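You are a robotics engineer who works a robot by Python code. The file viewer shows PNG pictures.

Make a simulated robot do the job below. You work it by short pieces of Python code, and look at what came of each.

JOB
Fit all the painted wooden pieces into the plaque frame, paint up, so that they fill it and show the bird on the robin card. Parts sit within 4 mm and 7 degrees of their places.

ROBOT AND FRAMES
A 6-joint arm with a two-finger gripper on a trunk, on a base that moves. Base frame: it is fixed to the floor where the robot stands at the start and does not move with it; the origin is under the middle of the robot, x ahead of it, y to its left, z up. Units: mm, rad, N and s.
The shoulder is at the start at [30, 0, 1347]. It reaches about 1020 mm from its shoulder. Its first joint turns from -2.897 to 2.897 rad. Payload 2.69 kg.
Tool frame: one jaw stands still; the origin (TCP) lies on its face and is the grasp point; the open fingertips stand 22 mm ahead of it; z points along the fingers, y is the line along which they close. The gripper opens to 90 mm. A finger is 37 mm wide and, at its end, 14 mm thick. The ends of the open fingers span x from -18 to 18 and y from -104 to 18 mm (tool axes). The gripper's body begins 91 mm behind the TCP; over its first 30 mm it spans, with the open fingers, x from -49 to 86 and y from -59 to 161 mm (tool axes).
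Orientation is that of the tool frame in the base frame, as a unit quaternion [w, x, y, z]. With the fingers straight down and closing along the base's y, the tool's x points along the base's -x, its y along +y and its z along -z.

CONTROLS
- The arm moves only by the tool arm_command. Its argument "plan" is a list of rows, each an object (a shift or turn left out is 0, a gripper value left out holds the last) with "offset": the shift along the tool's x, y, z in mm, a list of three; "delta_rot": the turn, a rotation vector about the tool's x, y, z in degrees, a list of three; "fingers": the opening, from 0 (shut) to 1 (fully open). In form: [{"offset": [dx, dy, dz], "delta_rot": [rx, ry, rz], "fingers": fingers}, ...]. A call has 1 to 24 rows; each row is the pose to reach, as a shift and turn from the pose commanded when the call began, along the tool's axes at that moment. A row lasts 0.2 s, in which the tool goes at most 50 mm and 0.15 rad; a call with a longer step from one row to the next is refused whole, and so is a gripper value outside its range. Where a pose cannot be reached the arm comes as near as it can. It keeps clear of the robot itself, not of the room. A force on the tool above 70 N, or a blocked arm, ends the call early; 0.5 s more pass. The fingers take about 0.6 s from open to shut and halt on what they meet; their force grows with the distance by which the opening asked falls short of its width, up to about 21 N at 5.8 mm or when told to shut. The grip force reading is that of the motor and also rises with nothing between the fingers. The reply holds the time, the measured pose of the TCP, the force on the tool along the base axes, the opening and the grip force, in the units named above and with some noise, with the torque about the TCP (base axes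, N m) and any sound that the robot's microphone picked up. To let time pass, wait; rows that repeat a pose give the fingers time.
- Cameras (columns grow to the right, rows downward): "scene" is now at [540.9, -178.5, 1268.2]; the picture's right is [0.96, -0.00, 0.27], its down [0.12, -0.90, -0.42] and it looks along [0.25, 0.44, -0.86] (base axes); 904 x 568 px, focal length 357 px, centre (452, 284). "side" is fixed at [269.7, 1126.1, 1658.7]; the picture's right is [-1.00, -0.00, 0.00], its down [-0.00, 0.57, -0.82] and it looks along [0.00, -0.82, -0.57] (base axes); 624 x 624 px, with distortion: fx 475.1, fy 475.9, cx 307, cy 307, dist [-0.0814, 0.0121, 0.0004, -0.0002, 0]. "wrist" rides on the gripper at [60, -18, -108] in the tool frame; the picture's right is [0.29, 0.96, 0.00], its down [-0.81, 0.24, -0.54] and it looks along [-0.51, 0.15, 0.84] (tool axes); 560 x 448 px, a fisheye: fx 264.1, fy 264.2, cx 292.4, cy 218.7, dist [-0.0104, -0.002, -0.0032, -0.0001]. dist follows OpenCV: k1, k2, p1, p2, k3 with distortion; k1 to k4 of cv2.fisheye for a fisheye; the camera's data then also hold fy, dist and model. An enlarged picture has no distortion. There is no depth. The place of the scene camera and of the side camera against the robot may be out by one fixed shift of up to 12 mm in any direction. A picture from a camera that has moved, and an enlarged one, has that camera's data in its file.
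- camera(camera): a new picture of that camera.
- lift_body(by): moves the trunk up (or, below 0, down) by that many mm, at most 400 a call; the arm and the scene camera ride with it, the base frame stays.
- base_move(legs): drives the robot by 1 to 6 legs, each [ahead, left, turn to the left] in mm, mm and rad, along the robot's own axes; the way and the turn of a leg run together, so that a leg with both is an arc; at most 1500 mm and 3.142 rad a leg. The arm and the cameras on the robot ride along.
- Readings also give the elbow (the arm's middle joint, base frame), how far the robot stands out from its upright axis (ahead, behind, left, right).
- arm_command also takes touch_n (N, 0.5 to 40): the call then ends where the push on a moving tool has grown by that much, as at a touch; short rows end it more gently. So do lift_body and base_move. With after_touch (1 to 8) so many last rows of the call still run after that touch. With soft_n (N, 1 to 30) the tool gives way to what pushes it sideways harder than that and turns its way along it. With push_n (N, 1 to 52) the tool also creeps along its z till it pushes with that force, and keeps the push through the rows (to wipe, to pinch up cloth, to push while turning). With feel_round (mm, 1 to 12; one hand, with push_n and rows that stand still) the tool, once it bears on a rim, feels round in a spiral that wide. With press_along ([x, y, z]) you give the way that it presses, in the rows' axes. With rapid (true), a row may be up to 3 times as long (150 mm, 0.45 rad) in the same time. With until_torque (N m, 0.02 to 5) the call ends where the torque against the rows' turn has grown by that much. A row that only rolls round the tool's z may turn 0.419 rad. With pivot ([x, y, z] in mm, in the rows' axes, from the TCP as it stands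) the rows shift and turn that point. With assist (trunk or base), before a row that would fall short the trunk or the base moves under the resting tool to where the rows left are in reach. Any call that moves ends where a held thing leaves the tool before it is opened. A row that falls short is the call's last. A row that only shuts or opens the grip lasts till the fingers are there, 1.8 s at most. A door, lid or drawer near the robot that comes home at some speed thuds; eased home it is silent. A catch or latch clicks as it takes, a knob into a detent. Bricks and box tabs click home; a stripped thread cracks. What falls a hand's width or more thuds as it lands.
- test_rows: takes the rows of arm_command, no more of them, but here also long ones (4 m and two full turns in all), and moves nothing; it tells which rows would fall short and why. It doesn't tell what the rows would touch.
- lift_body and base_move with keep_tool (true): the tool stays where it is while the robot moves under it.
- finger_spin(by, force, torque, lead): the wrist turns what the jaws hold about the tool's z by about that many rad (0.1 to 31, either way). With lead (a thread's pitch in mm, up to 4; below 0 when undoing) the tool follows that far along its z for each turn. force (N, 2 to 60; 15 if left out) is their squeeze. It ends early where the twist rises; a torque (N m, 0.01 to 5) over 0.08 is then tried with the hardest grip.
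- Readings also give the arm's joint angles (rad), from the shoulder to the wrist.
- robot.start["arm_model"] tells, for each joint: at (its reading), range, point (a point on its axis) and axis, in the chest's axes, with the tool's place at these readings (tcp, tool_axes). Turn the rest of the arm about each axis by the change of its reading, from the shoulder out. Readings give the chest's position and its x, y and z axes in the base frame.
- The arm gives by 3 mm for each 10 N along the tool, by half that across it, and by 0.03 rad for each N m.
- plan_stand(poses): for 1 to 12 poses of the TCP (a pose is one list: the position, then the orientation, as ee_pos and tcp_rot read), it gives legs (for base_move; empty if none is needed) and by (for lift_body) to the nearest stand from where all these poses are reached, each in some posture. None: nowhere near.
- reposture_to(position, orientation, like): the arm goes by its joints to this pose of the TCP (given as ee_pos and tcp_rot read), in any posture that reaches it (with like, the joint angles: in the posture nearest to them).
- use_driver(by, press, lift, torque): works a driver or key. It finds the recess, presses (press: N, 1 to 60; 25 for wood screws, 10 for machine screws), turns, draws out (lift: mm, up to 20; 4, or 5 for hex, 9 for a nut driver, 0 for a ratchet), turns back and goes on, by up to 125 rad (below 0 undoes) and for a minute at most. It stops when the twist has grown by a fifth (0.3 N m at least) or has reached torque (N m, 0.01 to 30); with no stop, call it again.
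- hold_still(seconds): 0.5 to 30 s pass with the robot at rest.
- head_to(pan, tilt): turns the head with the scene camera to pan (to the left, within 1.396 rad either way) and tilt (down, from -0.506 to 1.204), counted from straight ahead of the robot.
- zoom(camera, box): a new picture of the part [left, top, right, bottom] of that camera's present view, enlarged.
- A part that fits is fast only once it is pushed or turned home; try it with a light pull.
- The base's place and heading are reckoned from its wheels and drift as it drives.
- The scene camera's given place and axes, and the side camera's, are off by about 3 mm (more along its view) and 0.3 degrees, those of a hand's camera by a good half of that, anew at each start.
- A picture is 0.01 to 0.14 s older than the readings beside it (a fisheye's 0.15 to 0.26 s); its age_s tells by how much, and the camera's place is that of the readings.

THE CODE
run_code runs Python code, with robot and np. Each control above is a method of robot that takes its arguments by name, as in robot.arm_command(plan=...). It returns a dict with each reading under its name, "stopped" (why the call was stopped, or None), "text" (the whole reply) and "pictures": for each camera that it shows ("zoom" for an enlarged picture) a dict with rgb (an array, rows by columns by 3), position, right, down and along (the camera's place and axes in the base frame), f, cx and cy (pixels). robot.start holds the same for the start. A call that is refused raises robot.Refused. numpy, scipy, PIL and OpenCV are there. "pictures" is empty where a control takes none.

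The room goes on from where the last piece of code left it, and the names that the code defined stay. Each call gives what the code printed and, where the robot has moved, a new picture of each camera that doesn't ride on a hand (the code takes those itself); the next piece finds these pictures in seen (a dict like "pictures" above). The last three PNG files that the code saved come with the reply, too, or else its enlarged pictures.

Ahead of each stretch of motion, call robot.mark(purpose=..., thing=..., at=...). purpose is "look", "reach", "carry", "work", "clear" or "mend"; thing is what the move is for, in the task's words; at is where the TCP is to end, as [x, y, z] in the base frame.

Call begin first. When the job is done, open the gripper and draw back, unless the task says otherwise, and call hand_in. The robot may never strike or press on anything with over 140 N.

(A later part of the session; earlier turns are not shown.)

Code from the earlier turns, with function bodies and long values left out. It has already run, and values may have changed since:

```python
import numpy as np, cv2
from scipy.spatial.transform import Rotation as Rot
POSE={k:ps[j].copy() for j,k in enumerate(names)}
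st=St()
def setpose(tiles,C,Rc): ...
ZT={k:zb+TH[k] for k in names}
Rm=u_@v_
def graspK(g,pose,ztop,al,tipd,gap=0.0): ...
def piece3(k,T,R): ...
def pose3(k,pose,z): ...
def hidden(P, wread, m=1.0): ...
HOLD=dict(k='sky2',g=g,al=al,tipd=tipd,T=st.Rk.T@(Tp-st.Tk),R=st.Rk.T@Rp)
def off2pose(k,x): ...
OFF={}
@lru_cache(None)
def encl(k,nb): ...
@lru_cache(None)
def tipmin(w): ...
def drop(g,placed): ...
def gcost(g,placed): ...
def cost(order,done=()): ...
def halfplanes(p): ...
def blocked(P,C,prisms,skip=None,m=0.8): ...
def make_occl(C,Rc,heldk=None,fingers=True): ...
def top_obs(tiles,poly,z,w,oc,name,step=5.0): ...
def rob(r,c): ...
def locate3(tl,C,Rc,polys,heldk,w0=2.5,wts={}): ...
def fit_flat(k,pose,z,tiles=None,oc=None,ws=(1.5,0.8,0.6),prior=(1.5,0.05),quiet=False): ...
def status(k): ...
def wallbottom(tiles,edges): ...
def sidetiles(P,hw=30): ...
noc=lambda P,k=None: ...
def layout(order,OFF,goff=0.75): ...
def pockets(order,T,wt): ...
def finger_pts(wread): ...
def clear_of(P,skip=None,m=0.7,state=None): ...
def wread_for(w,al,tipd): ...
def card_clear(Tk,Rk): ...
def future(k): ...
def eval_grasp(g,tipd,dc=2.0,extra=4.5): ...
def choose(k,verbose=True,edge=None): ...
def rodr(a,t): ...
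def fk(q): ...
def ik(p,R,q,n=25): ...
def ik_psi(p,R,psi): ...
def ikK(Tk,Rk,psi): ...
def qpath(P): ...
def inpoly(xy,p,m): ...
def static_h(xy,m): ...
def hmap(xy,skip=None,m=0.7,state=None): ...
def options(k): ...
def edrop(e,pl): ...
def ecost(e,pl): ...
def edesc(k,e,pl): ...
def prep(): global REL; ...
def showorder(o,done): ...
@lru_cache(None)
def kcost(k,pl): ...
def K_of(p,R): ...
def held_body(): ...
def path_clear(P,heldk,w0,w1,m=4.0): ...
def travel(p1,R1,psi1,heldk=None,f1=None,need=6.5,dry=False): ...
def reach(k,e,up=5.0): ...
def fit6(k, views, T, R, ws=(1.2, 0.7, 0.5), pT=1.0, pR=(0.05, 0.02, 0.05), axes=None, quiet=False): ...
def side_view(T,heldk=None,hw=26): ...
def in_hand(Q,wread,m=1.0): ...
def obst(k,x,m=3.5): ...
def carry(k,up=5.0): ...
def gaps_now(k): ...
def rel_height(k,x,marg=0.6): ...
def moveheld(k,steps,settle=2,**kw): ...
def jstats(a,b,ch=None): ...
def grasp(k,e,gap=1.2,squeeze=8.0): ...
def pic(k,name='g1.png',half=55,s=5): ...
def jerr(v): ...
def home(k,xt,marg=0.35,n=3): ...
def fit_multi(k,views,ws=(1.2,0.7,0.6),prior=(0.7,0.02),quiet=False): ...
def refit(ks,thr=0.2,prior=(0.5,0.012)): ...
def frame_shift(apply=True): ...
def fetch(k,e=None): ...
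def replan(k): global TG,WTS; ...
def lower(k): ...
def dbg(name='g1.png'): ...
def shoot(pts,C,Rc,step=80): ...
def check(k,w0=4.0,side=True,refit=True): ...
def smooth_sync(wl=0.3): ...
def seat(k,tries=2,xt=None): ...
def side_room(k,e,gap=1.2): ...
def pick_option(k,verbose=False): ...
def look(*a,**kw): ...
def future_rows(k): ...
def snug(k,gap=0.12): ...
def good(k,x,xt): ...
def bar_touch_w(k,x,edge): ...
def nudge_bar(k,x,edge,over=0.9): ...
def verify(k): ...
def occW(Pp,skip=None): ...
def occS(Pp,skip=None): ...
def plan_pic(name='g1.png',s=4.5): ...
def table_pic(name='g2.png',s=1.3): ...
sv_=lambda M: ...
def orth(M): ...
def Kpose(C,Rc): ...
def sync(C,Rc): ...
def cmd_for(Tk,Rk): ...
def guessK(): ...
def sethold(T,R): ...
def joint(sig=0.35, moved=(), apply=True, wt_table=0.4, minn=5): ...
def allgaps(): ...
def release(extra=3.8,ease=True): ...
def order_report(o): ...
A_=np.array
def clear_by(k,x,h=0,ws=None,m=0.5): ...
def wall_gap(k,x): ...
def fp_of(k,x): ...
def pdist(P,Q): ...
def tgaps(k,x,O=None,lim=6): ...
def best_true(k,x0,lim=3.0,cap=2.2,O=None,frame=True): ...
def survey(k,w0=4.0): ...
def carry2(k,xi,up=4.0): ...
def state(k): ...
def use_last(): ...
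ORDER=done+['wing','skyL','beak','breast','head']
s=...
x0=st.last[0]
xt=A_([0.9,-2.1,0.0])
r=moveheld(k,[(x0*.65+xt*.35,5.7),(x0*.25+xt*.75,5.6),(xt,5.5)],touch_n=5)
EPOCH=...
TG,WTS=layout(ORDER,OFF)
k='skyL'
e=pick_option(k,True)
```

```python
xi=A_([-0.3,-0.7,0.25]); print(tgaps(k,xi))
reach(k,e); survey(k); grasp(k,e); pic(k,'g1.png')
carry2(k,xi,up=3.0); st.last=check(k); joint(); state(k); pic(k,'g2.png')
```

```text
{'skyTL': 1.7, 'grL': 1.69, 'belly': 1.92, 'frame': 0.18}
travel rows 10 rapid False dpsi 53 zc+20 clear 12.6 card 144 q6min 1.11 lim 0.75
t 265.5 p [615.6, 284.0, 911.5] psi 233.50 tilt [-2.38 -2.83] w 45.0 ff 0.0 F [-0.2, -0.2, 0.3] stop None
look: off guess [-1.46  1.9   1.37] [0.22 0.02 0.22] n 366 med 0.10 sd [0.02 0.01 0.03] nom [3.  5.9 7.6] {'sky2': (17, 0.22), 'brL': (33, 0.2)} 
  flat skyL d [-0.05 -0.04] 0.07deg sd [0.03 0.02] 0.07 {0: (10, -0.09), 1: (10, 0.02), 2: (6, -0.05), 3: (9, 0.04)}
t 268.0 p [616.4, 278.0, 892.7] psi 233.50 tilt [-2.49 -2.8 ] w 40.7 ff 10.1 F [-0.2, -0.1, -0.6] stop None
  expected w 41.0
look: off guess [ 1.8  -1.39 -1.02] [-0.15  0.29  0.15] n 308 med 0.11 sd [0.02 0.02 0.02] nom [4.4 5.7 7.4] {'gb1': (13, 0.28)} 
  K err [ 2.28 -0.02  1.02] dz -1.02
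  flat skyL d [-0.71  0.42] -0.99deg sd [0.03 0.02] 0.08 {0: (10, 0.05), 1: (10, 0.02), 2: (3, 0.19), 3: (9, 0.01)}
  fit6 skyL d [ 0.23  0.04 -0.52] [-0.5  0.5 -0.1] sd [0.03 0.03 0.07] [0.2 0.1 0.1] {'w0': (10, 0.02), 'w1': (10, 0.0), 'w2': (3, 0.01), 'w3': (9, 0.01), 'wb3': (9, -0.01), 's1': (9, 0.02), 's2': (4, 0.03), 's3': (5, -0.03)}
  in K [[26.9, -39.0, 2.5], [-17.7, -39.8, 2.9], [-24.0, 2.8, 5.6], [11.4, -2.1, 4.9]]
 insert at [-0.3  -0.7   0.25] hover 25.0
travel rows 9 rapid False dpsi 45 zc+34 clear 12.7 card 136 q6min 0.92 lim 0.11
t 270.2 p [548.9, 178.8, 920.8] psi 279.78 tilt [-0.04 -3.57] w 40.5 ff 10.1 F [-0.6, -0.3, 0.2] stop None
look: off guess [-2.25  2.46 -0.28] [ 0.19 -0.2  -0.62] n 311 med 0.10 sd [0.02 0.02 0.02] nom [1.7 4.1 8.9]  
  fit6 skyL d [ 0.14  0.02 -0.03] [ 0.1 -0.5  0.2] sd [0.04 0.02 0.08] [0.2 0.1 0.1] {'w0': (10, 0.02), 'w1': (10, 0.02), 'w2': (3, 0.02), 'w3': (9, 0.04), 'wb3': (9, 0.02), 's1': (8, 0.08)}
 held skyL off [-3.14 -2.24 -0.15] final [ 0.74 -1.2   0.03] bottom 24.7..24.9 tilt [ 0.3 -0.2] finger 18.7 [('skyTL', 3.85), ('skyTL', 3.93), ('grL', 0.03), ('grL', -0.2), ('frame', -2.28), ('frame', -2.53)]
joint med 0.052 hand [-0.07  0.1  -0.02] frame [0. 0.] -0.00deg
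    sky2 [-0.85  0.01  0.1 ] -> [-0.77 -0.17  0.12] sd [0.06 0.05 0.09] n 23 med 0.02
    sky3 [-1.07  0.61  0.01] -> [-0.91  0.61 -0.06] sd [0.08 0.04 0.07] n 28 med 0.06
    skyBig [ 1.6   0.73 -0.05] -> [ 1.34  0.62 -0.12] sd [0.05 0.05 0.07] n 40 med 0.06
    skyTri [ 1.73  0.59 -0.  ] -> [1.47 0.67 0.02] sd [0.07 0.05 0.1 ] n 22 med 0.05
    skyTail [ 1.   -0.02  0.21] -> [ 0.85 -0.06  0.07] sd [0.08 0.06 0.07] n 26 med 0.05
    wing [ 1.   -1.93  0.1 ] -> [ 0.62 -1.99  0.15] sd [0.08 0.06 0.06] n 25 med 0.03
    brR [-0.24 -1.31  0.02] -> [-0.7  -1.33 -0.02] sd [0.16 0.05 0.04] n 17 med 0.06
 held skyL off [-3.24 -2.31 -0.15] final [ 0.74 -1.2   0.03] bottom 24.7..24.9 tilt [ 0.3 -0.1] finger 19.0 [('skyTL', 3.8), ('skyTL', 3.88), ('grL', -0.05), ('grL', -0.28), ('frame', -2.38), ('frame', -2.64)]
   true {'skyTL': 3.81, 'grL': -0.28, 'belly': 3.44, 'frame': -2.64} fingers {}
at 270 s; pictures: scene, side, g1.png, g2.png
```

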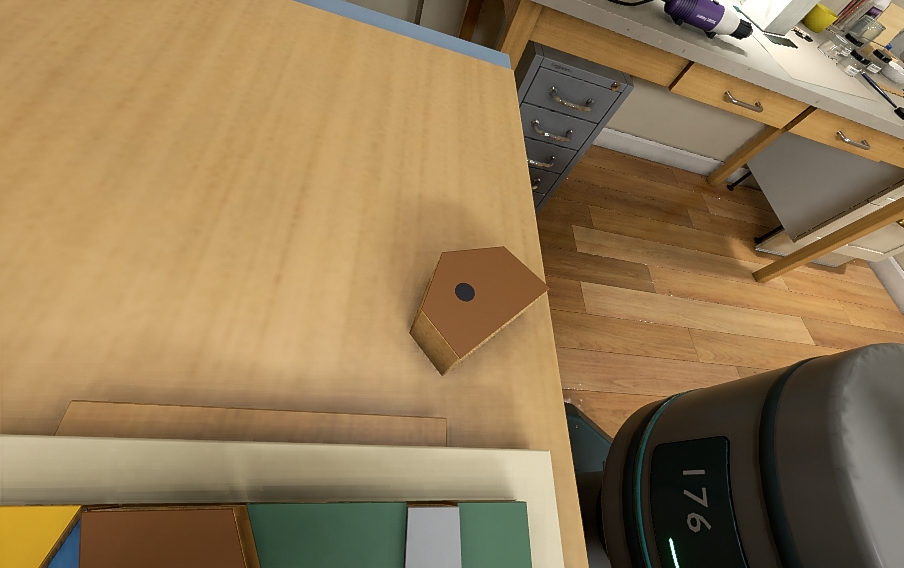

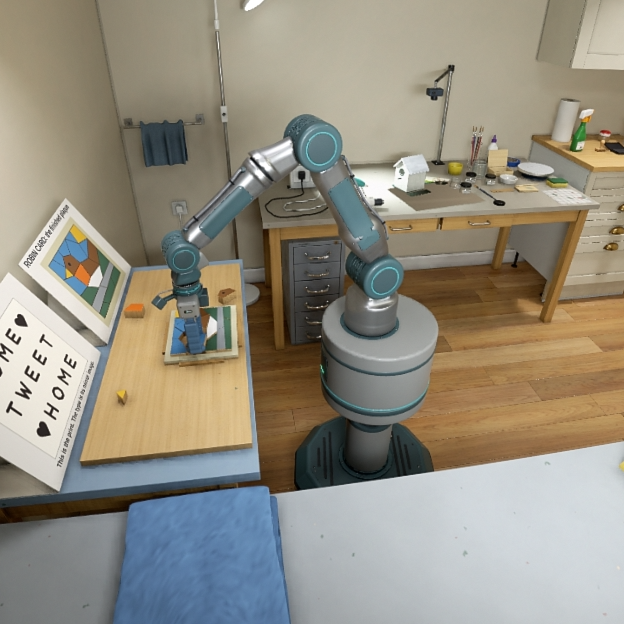

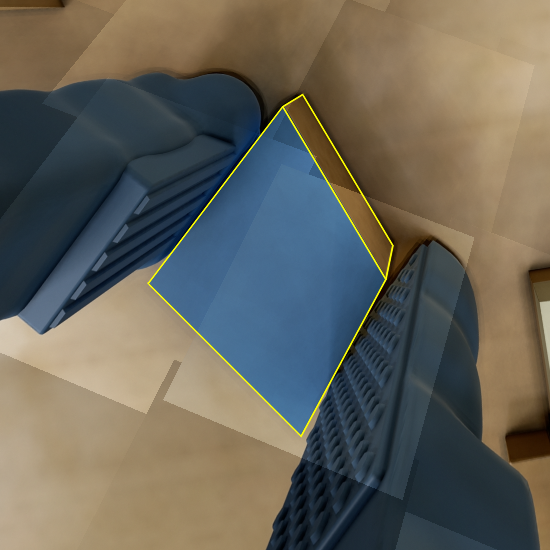

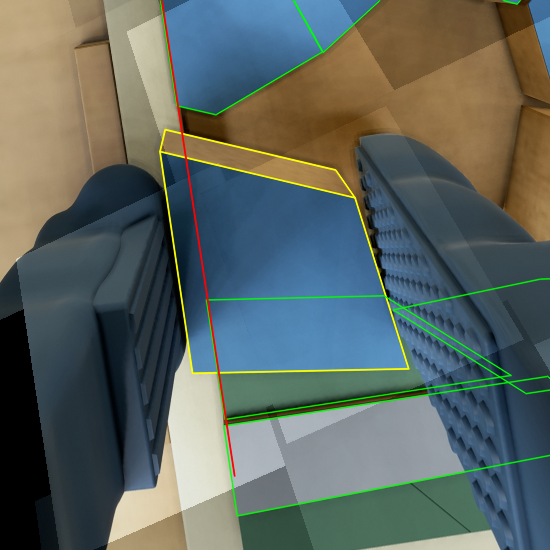

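```python
xi=A_([-0.8,-0.6,0.2]); print(tgaps(k,xi),clear_by(k,xi,0)); x0=st.last[0]
moveheld(k,[(x0*.45+xi*.55,24.2),(xi,22.8),(xi,20),(xi,17.8)]); st.last=check(k,w0=2,refit=False); joint(); use_last(); state(k)
```

```text
{'skyTL': 1.61, 'grL': 1.76, 'belly': 2.1, 'frame': -0.27} {'Fstatic': 0.7, 'Bstatic40': -6.4, 'Bstatic44': -6.4}
t 271.5 p [551.3, 175.7, 914.3] psi 280.22 tilt [ 0.33 -3.65] w 40.5 ff 10.4 F [0.0, 0.2, -0.5] stop None
look: off guess [ 0.94 -1.64 -0.17] [0.05 0.01 0.18] n 301 med 0.05 sd [0.01 0.01 0.02] nom [4.4 4.6 8. ]  
 held skyL off [0.95 0.02 0.29] final [ 0.74 -1.2   0.03] bottom 17.6..17.7 tilt [ 0.  -0.1] finger 11.3 [('skyTL', 0.51), ('skyTL', 0.45), ('grL', 2.54), ('grL', 2.96), ('frame', 1.4), ('frame', 1.81)]
joint med 0.047 hand [-0.   -0.01  0.  ] frame [0. 0.] -0.00deg
    brR [-0.7  -1.33 -0.02] -> [-0.87 -1.31  0.01] sd [0.15 0.06 0.05] n 12 med 0.05
 held skyL off [0.95 0.01 0.3 ] final [ 0.74 -1.2   0.03] bottom 17.6..17.7 tilt [ 0.  -0.1] finger 11.3 [('skyTL', 0.49), ('skyTL', 0.43), ('grL', 2.54), ('grL', 2.96), ('frame', 1.39), ('frame', 1.81)]
   true {'skyTL': 0.44, 'grL': 2.54, 'belly': 2.6, 'frame': 1.4} fingers {}
at 272 s; pictures: scene, side, 3947_zoom.png, 3948_zoom.png, 3949_zoom.png
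```

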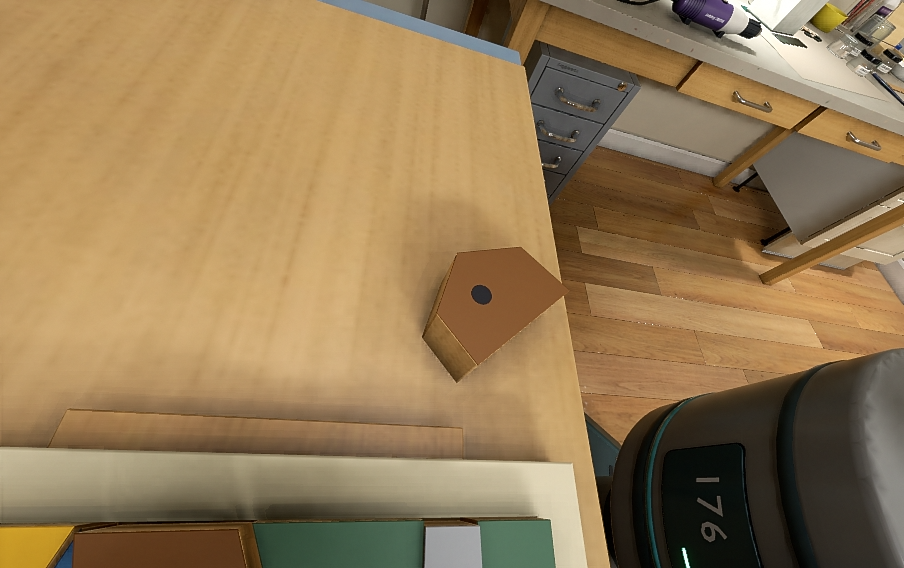

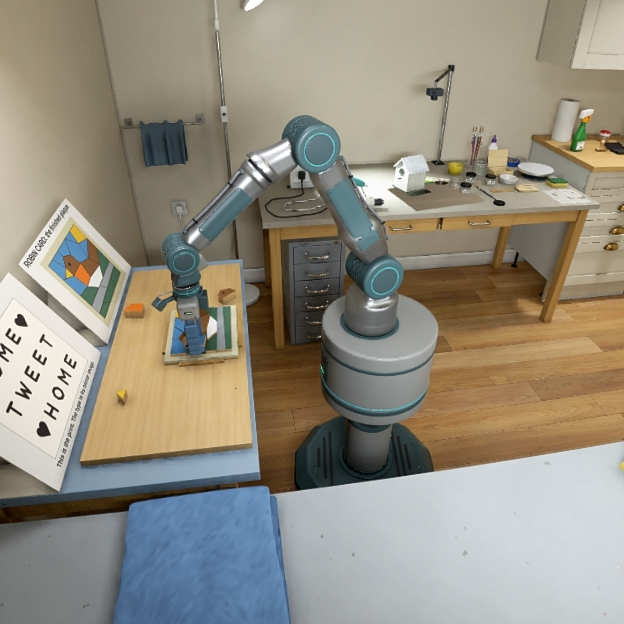

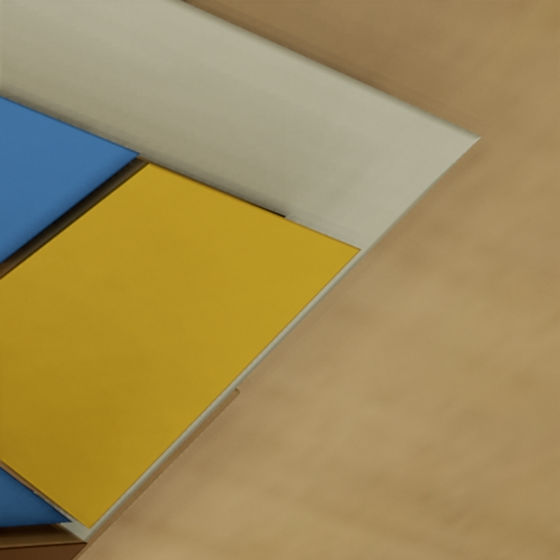

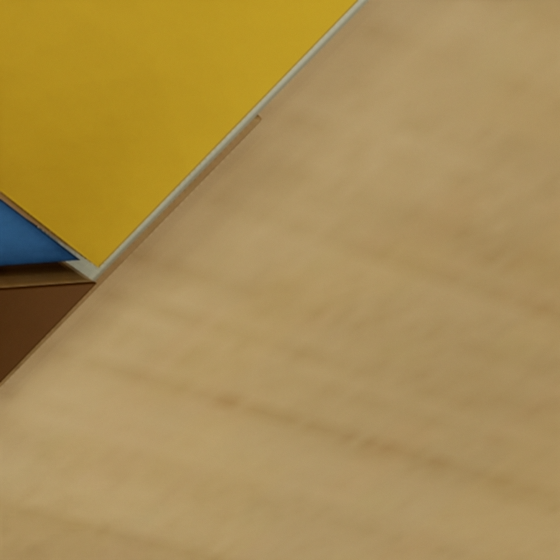

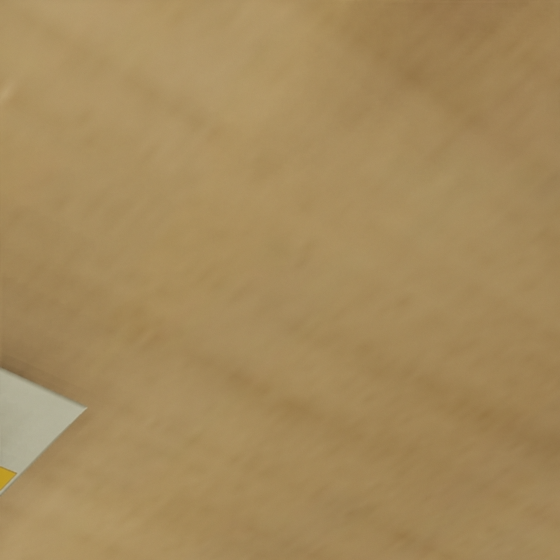

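```python
xa=A_([0.4,-1.15,0.2]); xb=A_([0.7,-1.5,0.1]); print(tgaps(k,xa),tgaps(k,xb))
r=moveheld(k,[(xa,17.6),(xa,16.8),(xa,14),(xb,10.5),(xb,8),(xb,7.0)],touch_n=4)
if r['stopped']: EPOCH+=1
st.last=check(k,w0=2,refit=False); joint(); use_last(); state(k); pic(k,'g2.png')
```

```text
{'skyTL': 1.66, 'grL': 1.36, 'belly': 1.39, 'frame': 0.93} {'skyTL': 1.81, 'grL': 1.11, 'belly': 0.95, 'frame': 1.32}
t 273.3 p [551.2, 176.2, 904.0] psi 280.35 tilt [ 0.32 -3.54] w 40.5 ff 10.1 F [-0.2, -0.6, 0.0] stop None
look: off guess [-0.05  0.39 -0.28] [0.04 0.01 0.37] n 307 med 0.05 sd [0.01 0.01 0.02] nom [3.7 4.8 8. ]  
 held skyL off [ 0.3  -1.62  0.29] final [ 0.74 -1.2   0.03] bottom 6.7..6.7 tilt [ 0. -0.] finger 0.4 [('skyTL', 2.25), ('skyTL', 2.19), ('grL', 0.83), ('grL', 1.25), ('frame', 0.74), ('frame', 1.16)]
joint med 0.045 hand [ 0.01  0.05 -0.04] frame [-0.  0.] 0.00deg
    wing [ 0.67 -2.01  0.13] -> [ 0.51 -1.95  0.11] sd [0.09 0.07 0.07] n 20 med 0.05
    brR [-0.87 -1.31  0.01] -> [-0.55 -1.3   0.02] sd [0.15 0.06 0.05] n 14 med 0.07
 held skyL off [ 0.26 -1.6   0.29] final [ 0.74 -1.2   0.03] bottom 6.7..6.7 tilt [ 0. -0.] finger 0.4 [('skyTL', 2.27), ('skyTL', 2.22), ('grL', 0.72), ('grL', 1.22), ('frame', 0.7), ('frame', 1.11)]
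   true {'skyTL': 2.23, 'grL': 0.72, 'belly': 1.02, 'frame': 0.7} fingers {'Bstatic40': 0.3, 'Bstatic44': 0.3}
at 273 s; pictures: scene, side, g2.png
```

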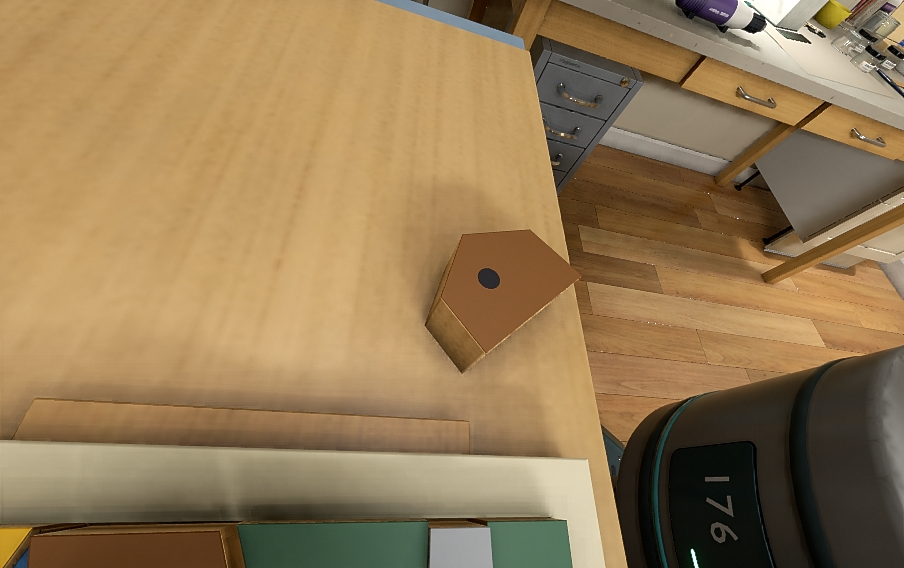

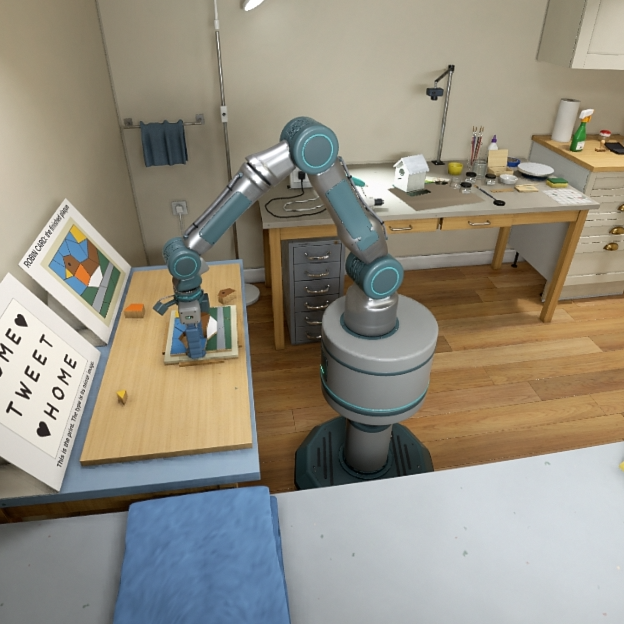

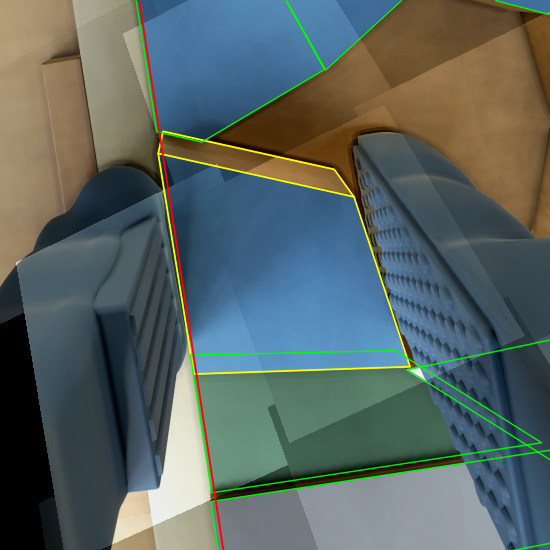

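```python
print(release(4.0)); pic(k,'g3.png'); print(tgaps(k,OFF[k]))
TG,WTS=layout(ORDER,OFF); print(pockets(ORDER,TG,WTS),{j:TG[j].round(1).tolist() for j in ORDER if j not in OFF})
done=[j for j in ORDER if j in OFF]
for o in (['beak','breast','head'],['breast','beak','head'],['beak','head','breast']):
    print(o); order_report(o)
k='beak'; e=pick_option(k,True); print(e['dr']); print({j:OFF[j].round(2).tolist() for j in OFF})
```

```text
t 274.3 p [551.3, 175.8, 903.6] psi 280.35 tilt [ 0.22 -3.66] w 44.3 ff 0.0 F [0.2, 0.3, -0.2] stop None
look: off guess [ 0.   -0.34 -0.14] [-0.03  0.04  0.  ] n 316 med 0.04 sd [0.01 0.01 0.02] nom [3.5 4.8 8.2]  
  fit skyL d [-0.14 -0.22] -0.75deg sd [0.02 0.02] 0.07 {'w0': (10, 0.02), 'w1': (10, 0.03), 'w2': (4, 0.05), 'w3': (9, 0.06)}
joint med 0.041 hand [-0.01  0.   -0.01] frame [0. 0.] 0.00deg
    grL [-0.52 -1.83 -0.05] -> [-0.53 -1.68 -0.07] sd [0.07 0.07 0.09] n 16 med 0.00
  placed skyL off [ 0.45 -1.77 -0.1 ] target [ 0.74 -1.2   0.03] gaps [('skyTL', 1.99), ('skyTL', 2.06), ('grL', 0.63), ('grL', 0.58), ('frame', 1.25), ('frame', 1.08)]
  shift on release [ 0.19 -0.17 -0.39]
  lie: dz 0.03 tilt [0.3 0.1] med 0.01 n 42
True
{'skyTL': 1.99, 'grL': 0.58, 'belly': 0.54, 'frame': 1.08}
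{'head': np.float64(1.41)} {'beak': [-1.1, -0.6, 0.0], 'breast': [0.5, -1.6, -0.0], 'head': [0.1, -0.8, -0.0]}
['beak', 'breast', 'head']
   beak: e1F vert0 s6 w27.3 xc-5 com-5 marg9 tip5.5 lean18 pick7.4 card73 drop0.1 psi 114>99  cost 3.0 encl 2.00
   breast: e1F side3 s20 w34.9 xc11 com0 marg3 tip17 lean0 pick9.0 card49 drop9.5 psi 91>12  cost 9.7 encl 1.55
   head: e1 vert0 s24 w37.0 xc-1 com1 marg13 tip5.5 lean14 pick10.2 card285 drop8.0 psi 139>189  cost 8.4 encl 0.60
 total 21.1
['breast', 'beak', 'head']
   breast: e3F vert0 s42 w35.3 xc-5 com14 marg5 tip5.5 lean14 pick12.1 card68 drop2.0 psi 268>189  cost 6.3 encl 1.55
   beak: e1 vert0 s18 w27.3 xc-7 com-7 marg7 tip7.5 lean15 pick7.7 card55 drop7.1 psi 294>279  cost 8.1 encl 2.00
   head: e1 vert0 s24 w37.0 xc-1 com1 marg13 tip5.5 lean14 pick10.2 card285 drop8.0 psi 139>189  cost 8.4 encl 0.60
 total 22.8
['beak', 'head', 'breast']
   beak: e1F vert0 s6 w27.3 xc-5 com-5 marg9 tip5.5 lean18 pick7.4 card73 drop0.1 psi 114>99  cost 3.0 encl 2.00
   head: e1F vert0 s22 w37.0 xc-1 com-3 marg13 tip7.5 lean11 pick10.5 card268 drop0.8 psi -41>9  cost 3.2 encl 0.89
   breast: e3 vert0 s48 w35.3 xc-1 com-20 marg5 tip9.5 lean9 pick12.6 card73 drop8.0 psi 88>9  cost 10.2 encl 0.60
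 total 16.3
beak: e1F vert0 s6 w27.3 xc-5 com-5 marg9 tip5.5 lean18 pick7.4 card73 drop0.1 psi 114>99  room 5 cost 3.0
beak: e1F vert0 s4 w27.3 xc-7 com-7 marg7 tip5.5 lean18 pick7.4 card74 drop0.0 psi 114>99  room 5 cost 3.4
beak: e1F vert0 s8 w27.3 xc-3 com-3 marg11 tip7.5 lean15 pick7.7 card70 drop2.3 psi 114>99  room 5 cost 4.5
beak: e1F vert0 s6 w27.3 xc-5 com-5 marg9 tip7.5 lean15 pick7.7 card72 drop1.9 psi 114>99  room 5 cost 4.6
beak: e1F vert0 s4 w27.3 xc-7 com-7 marg7 tip7.5 lean15 pick7.7 card73 drop1.9 psi 114>99  room 5 cost 5.1
beak: e1F vert0 s10 w27.3 xc-1 com-1 marg11 tip9.5 lean12 pick8.0 card67 drop3.9 psi 114>99  room 5 cost 5.2
{'': np.float64(-7.241625862625824), 'skyTL': np.float64(-0.04985844834368436), 'sky2': np.float64(0.1295686608465303), 'skyL': np.float64(-0.04985844834368436), 'head': np.float64(16.758374137374176), 'breast': np.float64(18.758374137374176)}
{'sky2': [-0.82, -0.16, 0.15], 'gb3': [0.54, -0.71, 0.04], 'skyTL': [-0.44, 0.19, 0.08], 'gb1': [-0.79, -0.59, -0.06], 'gb2': [-1.15, -0.73, 0.01], 'brL': [-0.76, -1.2, -0.05], 'brR': [-0.54, -1.29, 0.03], 'grR': [0.65, -1.89, 0.04], 'skyTri': [1.34, 0.67, 0.04], 'sun': [0.61, 0.07, -0.12], 'sky3': [-1.01, 0.62, -0.08], 'grL': [-0.53, -1.68, -0.07], 'belly': [-1.07, -1.92, -0.07], 'skyTail': [0.7, -0.04, 0.06], 'tail': [-0.33, -0.68, 0.15], 'skyBig': [1.22, 0.65, -0.12], 'wing': [0.5, -1.95, 0.13], 'skyL': [0.45, -1.77, -0.1]}
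at 274 s; pictures: scene, side, g3.png
```

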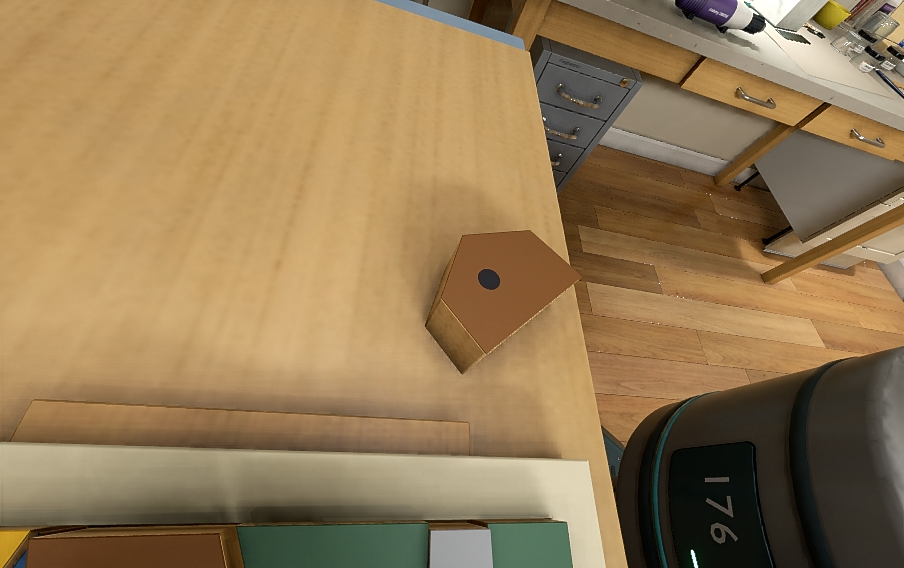

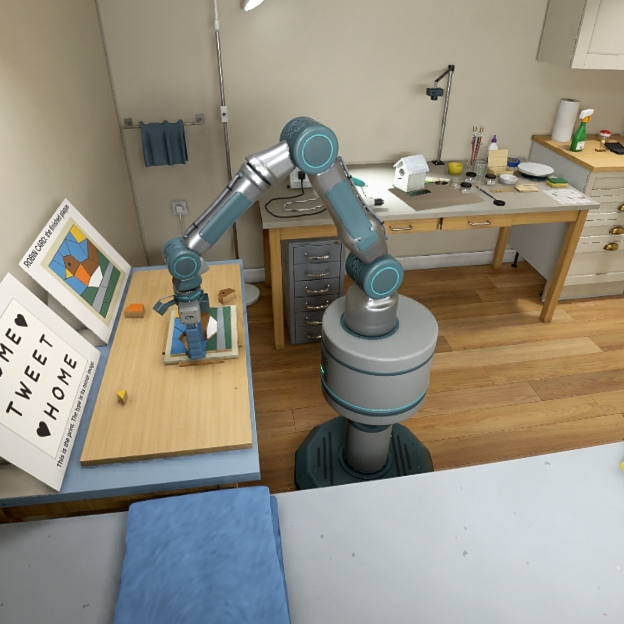

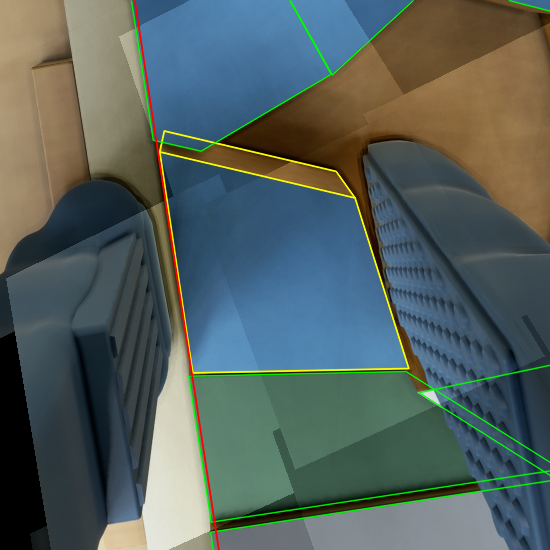

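```python
xi,g_=best_true(k,A_([3.0,-0.7,0]),lim=1.5,cap=2.4); print(xi,g_,tgaps(k,A_([-2.5,-0.7,0])))
reach(k,e); survey(k); grasp(k,e); pic(k,'g1.png',40,7)
```

```text
[ 3.69679693 -0.72607713 -0.08677485] {'sky2': 2.83, 'skyTL': 2.91, 'skyL': 2.79} {'sky2': 2.63, 'skyTL': 0.63, 'skyL': 0.45}
travel rows 18 rapid True dpsi -166 zc+26 clear 7.9 card 82 q6min 0.87 lim 0.11
t 278.4 p [678.2, 371.7, 924.9] psi 114.02 tilt [-7.42 15.79] w 30.6 ff 0.0 F [-0.2, 0.5, 0.2] stop None
look: off guess [-0.41 -3.58 -0.47] [ 1.84 -0.23  1.05] n 11 med 0.01 sd [0.37 0.38 0.78] nom [ 6.2 -2.2  5. ]  BAD
  flat beak d [ 0.01 -0.01] 0.03deg sd [0.03 0.04] 0.18 {0: (6, 0.0), 1: (4, -0.0), 2: (6, 0.0)}
t 280.7 p [680.1, 375.1, 906.6] psi 112.89 tilt [-7.44 14.34] w 25.6 ff 10.2 F [-0.1, 0.7, -1.2] stop None
  expected w 26.0
Traceback (most recent call last):
  File "code171", line 2, in <module>
    reach(k,e); survey(k); grasp(k,e); pic(k,'g1.png',40,7)
                           ~~~~~^^^^^
ValueError: need at least one array to concatenate
at 281 s; pictures: scene, side, 4024_zoom.png, 4025_zoom.png, 4026_zoom.png
```

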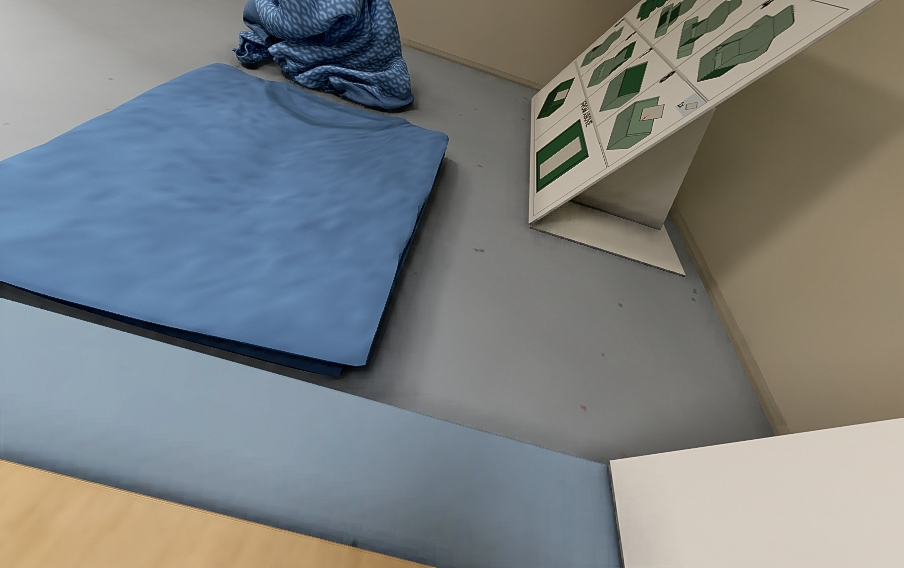

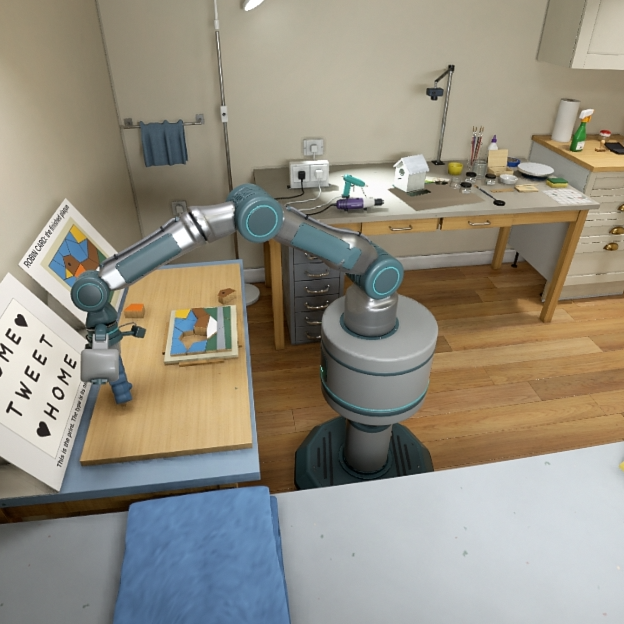

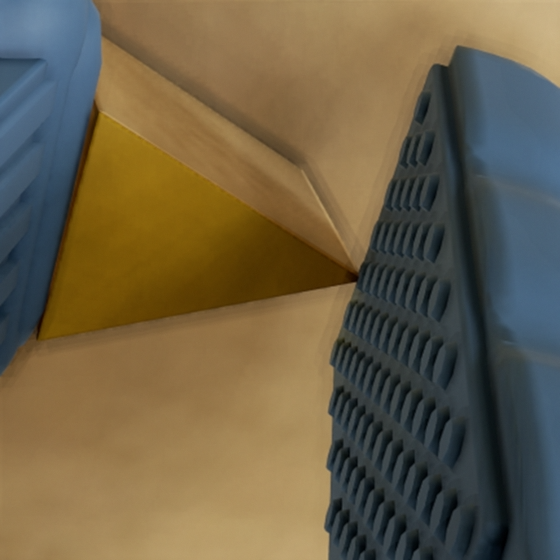

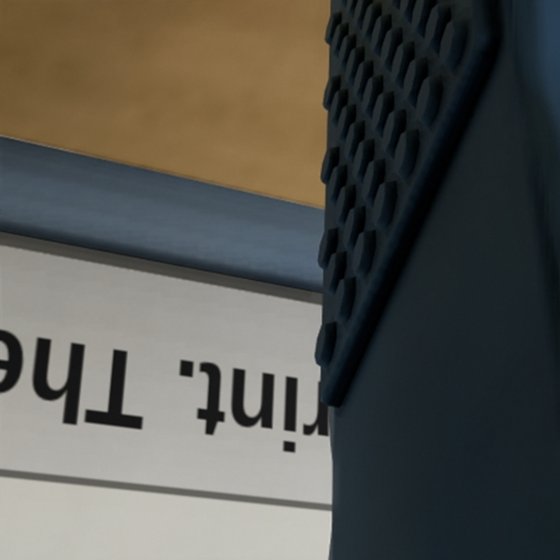

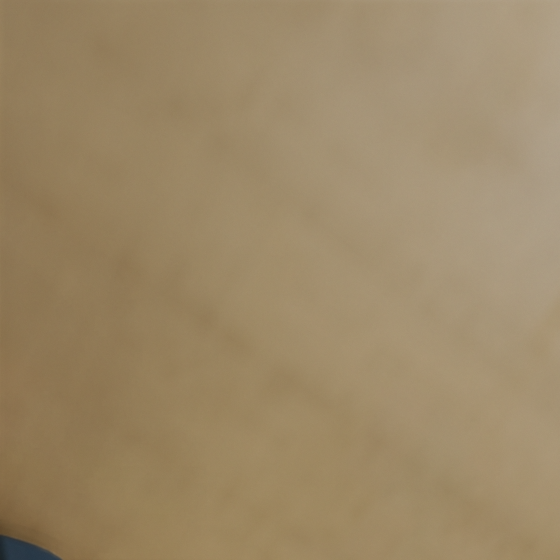

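```python
EPOCH+=1
st.dR=Rot.from_rotvec(np.radians([0,0,0.2])).as_matrix(); Rk=orth(st.dR@st.cR); Rc=Rm@Rk.T
b=robot.camera(camera='wrist')['pictures']['wrist']; C=b['position']+A_([5.3,3.3,7.4]); print('dp before',st.dp.round(1)); sync(C,Rc); print('dp now',st.dp.round(1))
g=e['g']; Tk0,Rk0=graspK(g,POSE[k],ZT[k],e['al'],e['tipd'],0.0); T0,R0p=pose3(k,POSE[k],ZT[k])
T=st.Tk+st.Rk@(Rk0.T@(T0-Tk0)); R=st.Rk@Rk0.T@R0p
base,tl=shoot(np.vstack([piece3(k,T,R),piece3(k,T,R)-[0,0,22],T[None]]),C,Rc); st.tl=setpose(tl,C,Rc); st.base=setpose([base],C,Rc)[0]; st.oc=make_occl(C,Rc,None)
oc=lambda P,skip=None: hidden((P-st.Tk)@st.Rk,st.w)
T,R,inf=fit6(k,[(st.tl,oc,True)],T,R,ws=(3,2,1.2,0.7,0.5),pT=2.0,pR=(0.06,0.03,0.05))
HOLD.clear(); HOLD.update(k=k,e=e); sethold(T,R); print(((piece3(k,T,R)-st.Tk)@st.Rk).round(1).tolist(),'top z',(T[2]-ZT[k]).round(2),np.degrees(R[:2,2]).round(1)); pic(k,'g1.png',40,7)
```

```text
dp before [1.9 0.1 9.3]
dp now [3.6 0.7 9.8]
  fit6 beak d [1.37 0.4  0.19] [-0.5 -1.3  3.1] sd [0.27 0.18 0.56] [0.9 0.4 0.3] {'w0': (6, 0.0), 'w1': (4, 0.01), 'w2': (6, 0.0), 'wb0': (5, -0.01)}
[[-3.1, 1.7, 15.1], [9.2, -23.9, 7.5], [-12.5, -24.9, 6.7]] top z 0.52 [-0.5  1. ]
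at 281 s; pictures: g1.png
```

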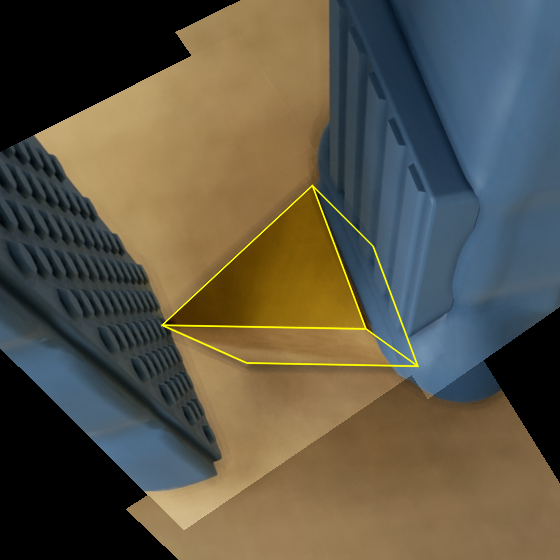

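```python
carry2(k,xi,up=5.0); st.last=check(k,w0=5.0); joint(); state(k); pic(k,'g2.png',45,6)
for x in (xi,(0,-0.7,0),(-2.8,-0.7,0)): print(clear_by(k,x,0))
```

```text
insert at [ 3.7  -0.73 -0.09] hover 21.0
travel rows 9 rapid False dpsi -14 zc+31 clear 8.8 card 74 q6min 0.95 lim 0.74
t 283.1 p [565.8, 199.3, 932.6] psi 101.07 tilt [-4.47 16.51] w 25.6 ff 9.8 F [0.5, 0.7, -0.1] stop None
look: off guess [ 0.01 -0.58  1.06] [-0.08 -0.19 -0.04] n 302 med 0.08 sd [0.02 0.02 0.03] nom [6.9 3.2 9.9]  
  fit6 beak d [-0.01 -0.02  0.05] [-0.2  0.1 -0.2] sd [0.08 0.06 0.16] [0.4 0.2 0.2] {'w0': (6, -0.01), 'w1': (4, -0.01), 'w2': (6, -0.01), 'wb0': (5, 0.02)}
 held beak off [ 4.28 -0.73 -0.02] final [-1.13 -0.58  0.01] bottom 22.0..22.1 tilt [-0.1 -0.1] finger 22.4 [('skyTL', 3.16), ('skyTL', 3.26), ('skyL', 3.03), ('skyL', 2.96)]
joint med 0.030 hand [ 0.01 -0.06  0.07] frame [-0.  0.] 0.00deg
    skyTL [-0.44  0.19  0.08] -> [-0.57  0.41  0.13] sd [0.11 0.08 0.18] n 8 med 0.01
    sky2 [-0.82 -0.16  0.15] -> [-0.74 -0.01  0.11] sd [0.12 0.14 0.21] n 5 med 0.01
    belly [-1.07 -1.92 -0.07] -> [-1.34 -1.85 -0.04] sd [0.08 0.07 0.03] n 44 med 0.02
    grL [-0.53 -1.68 -0.07] -> [-0.48 -1.88 -0.08] sd [0.07 0.07 0.05] n 15 med 0.01
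    brR [-0.54 -1.29  0.03] -> [-0.79 -1.34  0.02] sd [0.11 0.07 0.04] n 33 med 0.06
    gb2 [-1.15 -0.73  0.01] -> [-1.39 -0.7  -0.07] sd [0.12 0.06 0.07] n 21 med 0.01
 held beak off [ 4.33 -0.72 -0.02] final [-1.13 -0.58  0.01] bottom 22.1..22.1 tilt [-0.1 -0.1] finger 22.4 [('skyTL', 3.4), ('skyTL', 3.55), ('skyL', 2.98), ('skyL', 2.9)]
   true {'sky2': 3.17, 'skyTL': 3.42, 'skyL': 2.91} fingers {}
{'FskyTL': 0.3, 'FskyL': 0.7, 'Bsky226': 1.1}
{'FskyTL': 0.3, 'FskyL': 0.7, 'Bsky226': -1.4, 'Bsky230': -0.4}
{'FskyTL': 0.3, 'FskyL': 0.6, 'Bsky226': -2.9, 'BskyTL26': 2.5, 'BskyL26': -2.4, 'Bsky230': -1.9}
at 283 s; pictures: scene, side, g2.png
```

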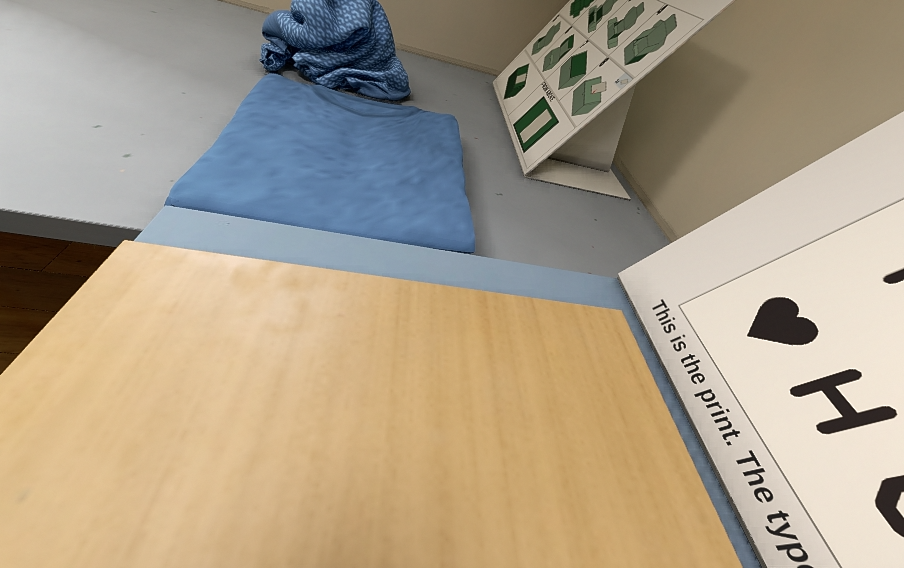

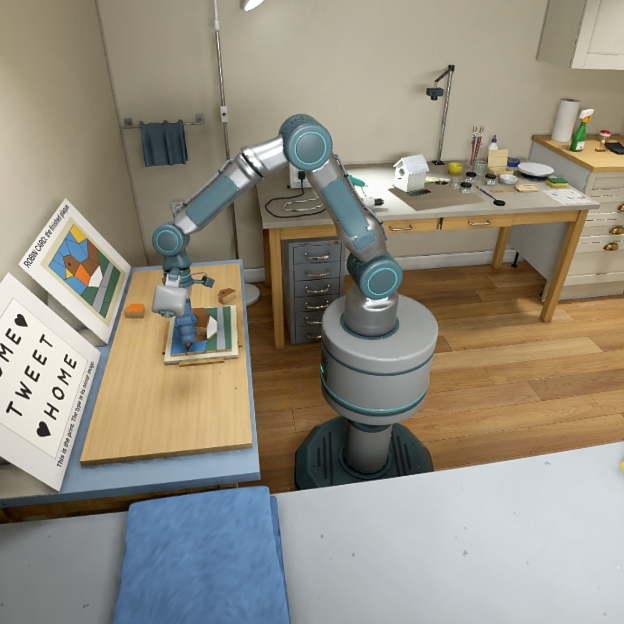

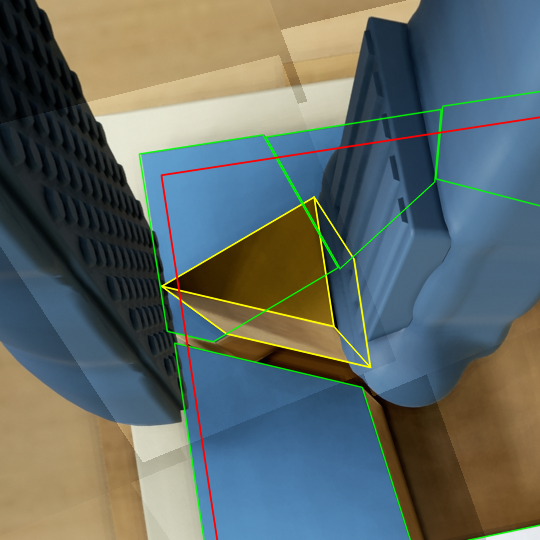

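```python
x0=st.last[0]; xi=A_([3.8,-0.5,0]); xt=A_([-2.2,-0.6,0])
r=moveheld(k,[(xi,20),(xi,16),(xi,11),(xi-[0.7,0,0],7),(xi*.55+xt*.45,4.6),(xi*.15+xt*.85,3.9),(xt,3.7)],touch_n=4)
if r['stopped']: EPOCH+=1
st.last=check(k,w0=2.5,refit=True); joint(); use_last(); state(k); pic(k,'g2.png',45,6)
```

```text
t 285.1 p [565.4, 206.9, 914.5] psi 101.07 tilt [-4.48 16.62] w 25.6 ff 9.6 F [0.9, 0.2, -0.3] stop None
look: off guess [ 0.47  0.31 -0.99] [ 0.05 -0.01 -0.03] n 232 med 0.04 sd [0.02 0.02 0.02] nom [6.1 3.4 8.3]  
  fit6 beak d [-0.02  0.12 -0.  ] [-0.1 -0.  -0.3] sd [0.08 0.06 0.16] [0.4 0.3 0.2] {'w0': (6, -0.01), 'w1': (4, -0.03), 'w2': (6, -0.02)}
 held beak off [-2.57 -0.03  0.03] final [-1.13 -0.58  0.01] bottom 2.7..2.8 tilt [-0.1  0. ] finger -0.2 [('skyTL', 0.24), ('skyTL', 0.33), ('skyL', 1.08), ('skyL', 0.95)]
joint med 0.026 hand [-0.1   0.06  0.02] frame [0. 0.] -0.00deg
    tail [-0.38 -0.7   0.03] -> [-0.37 -0.84 -0.13] sd [0.32 0.14 0.1 ] n 11 med 0.05
    brR [-0.79 -1.34  0.02] -> [-0.99 -1.36  0.04] sd [0.11 0.06 0.04] n 21 med 0.03
    gb2 [-1.39 -0.7  -0.07] -> [-1.63 -0.72 -0.06] sd [0.3  0.07 0.11] n 11 med 0.01
 held beak off [-2.64 -0.07  0.03] final [-1.13 -0.58  0.01] bottom 2.7..2.8 tilt [-0.2  0. ] finger -0.1 [('skyTL', 0.42), ('skyTL', 0.48), ('skyL', 1.12), ('skyL', 1.03)]
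   true {'sky2': 2.55, 'skyTL': 0.42, 'skyL': 1.02} fingers {'Bsky226': -1.1, 'Bsky230': -0.3}
at 285 s; pictures: scene, side, g2.png
```

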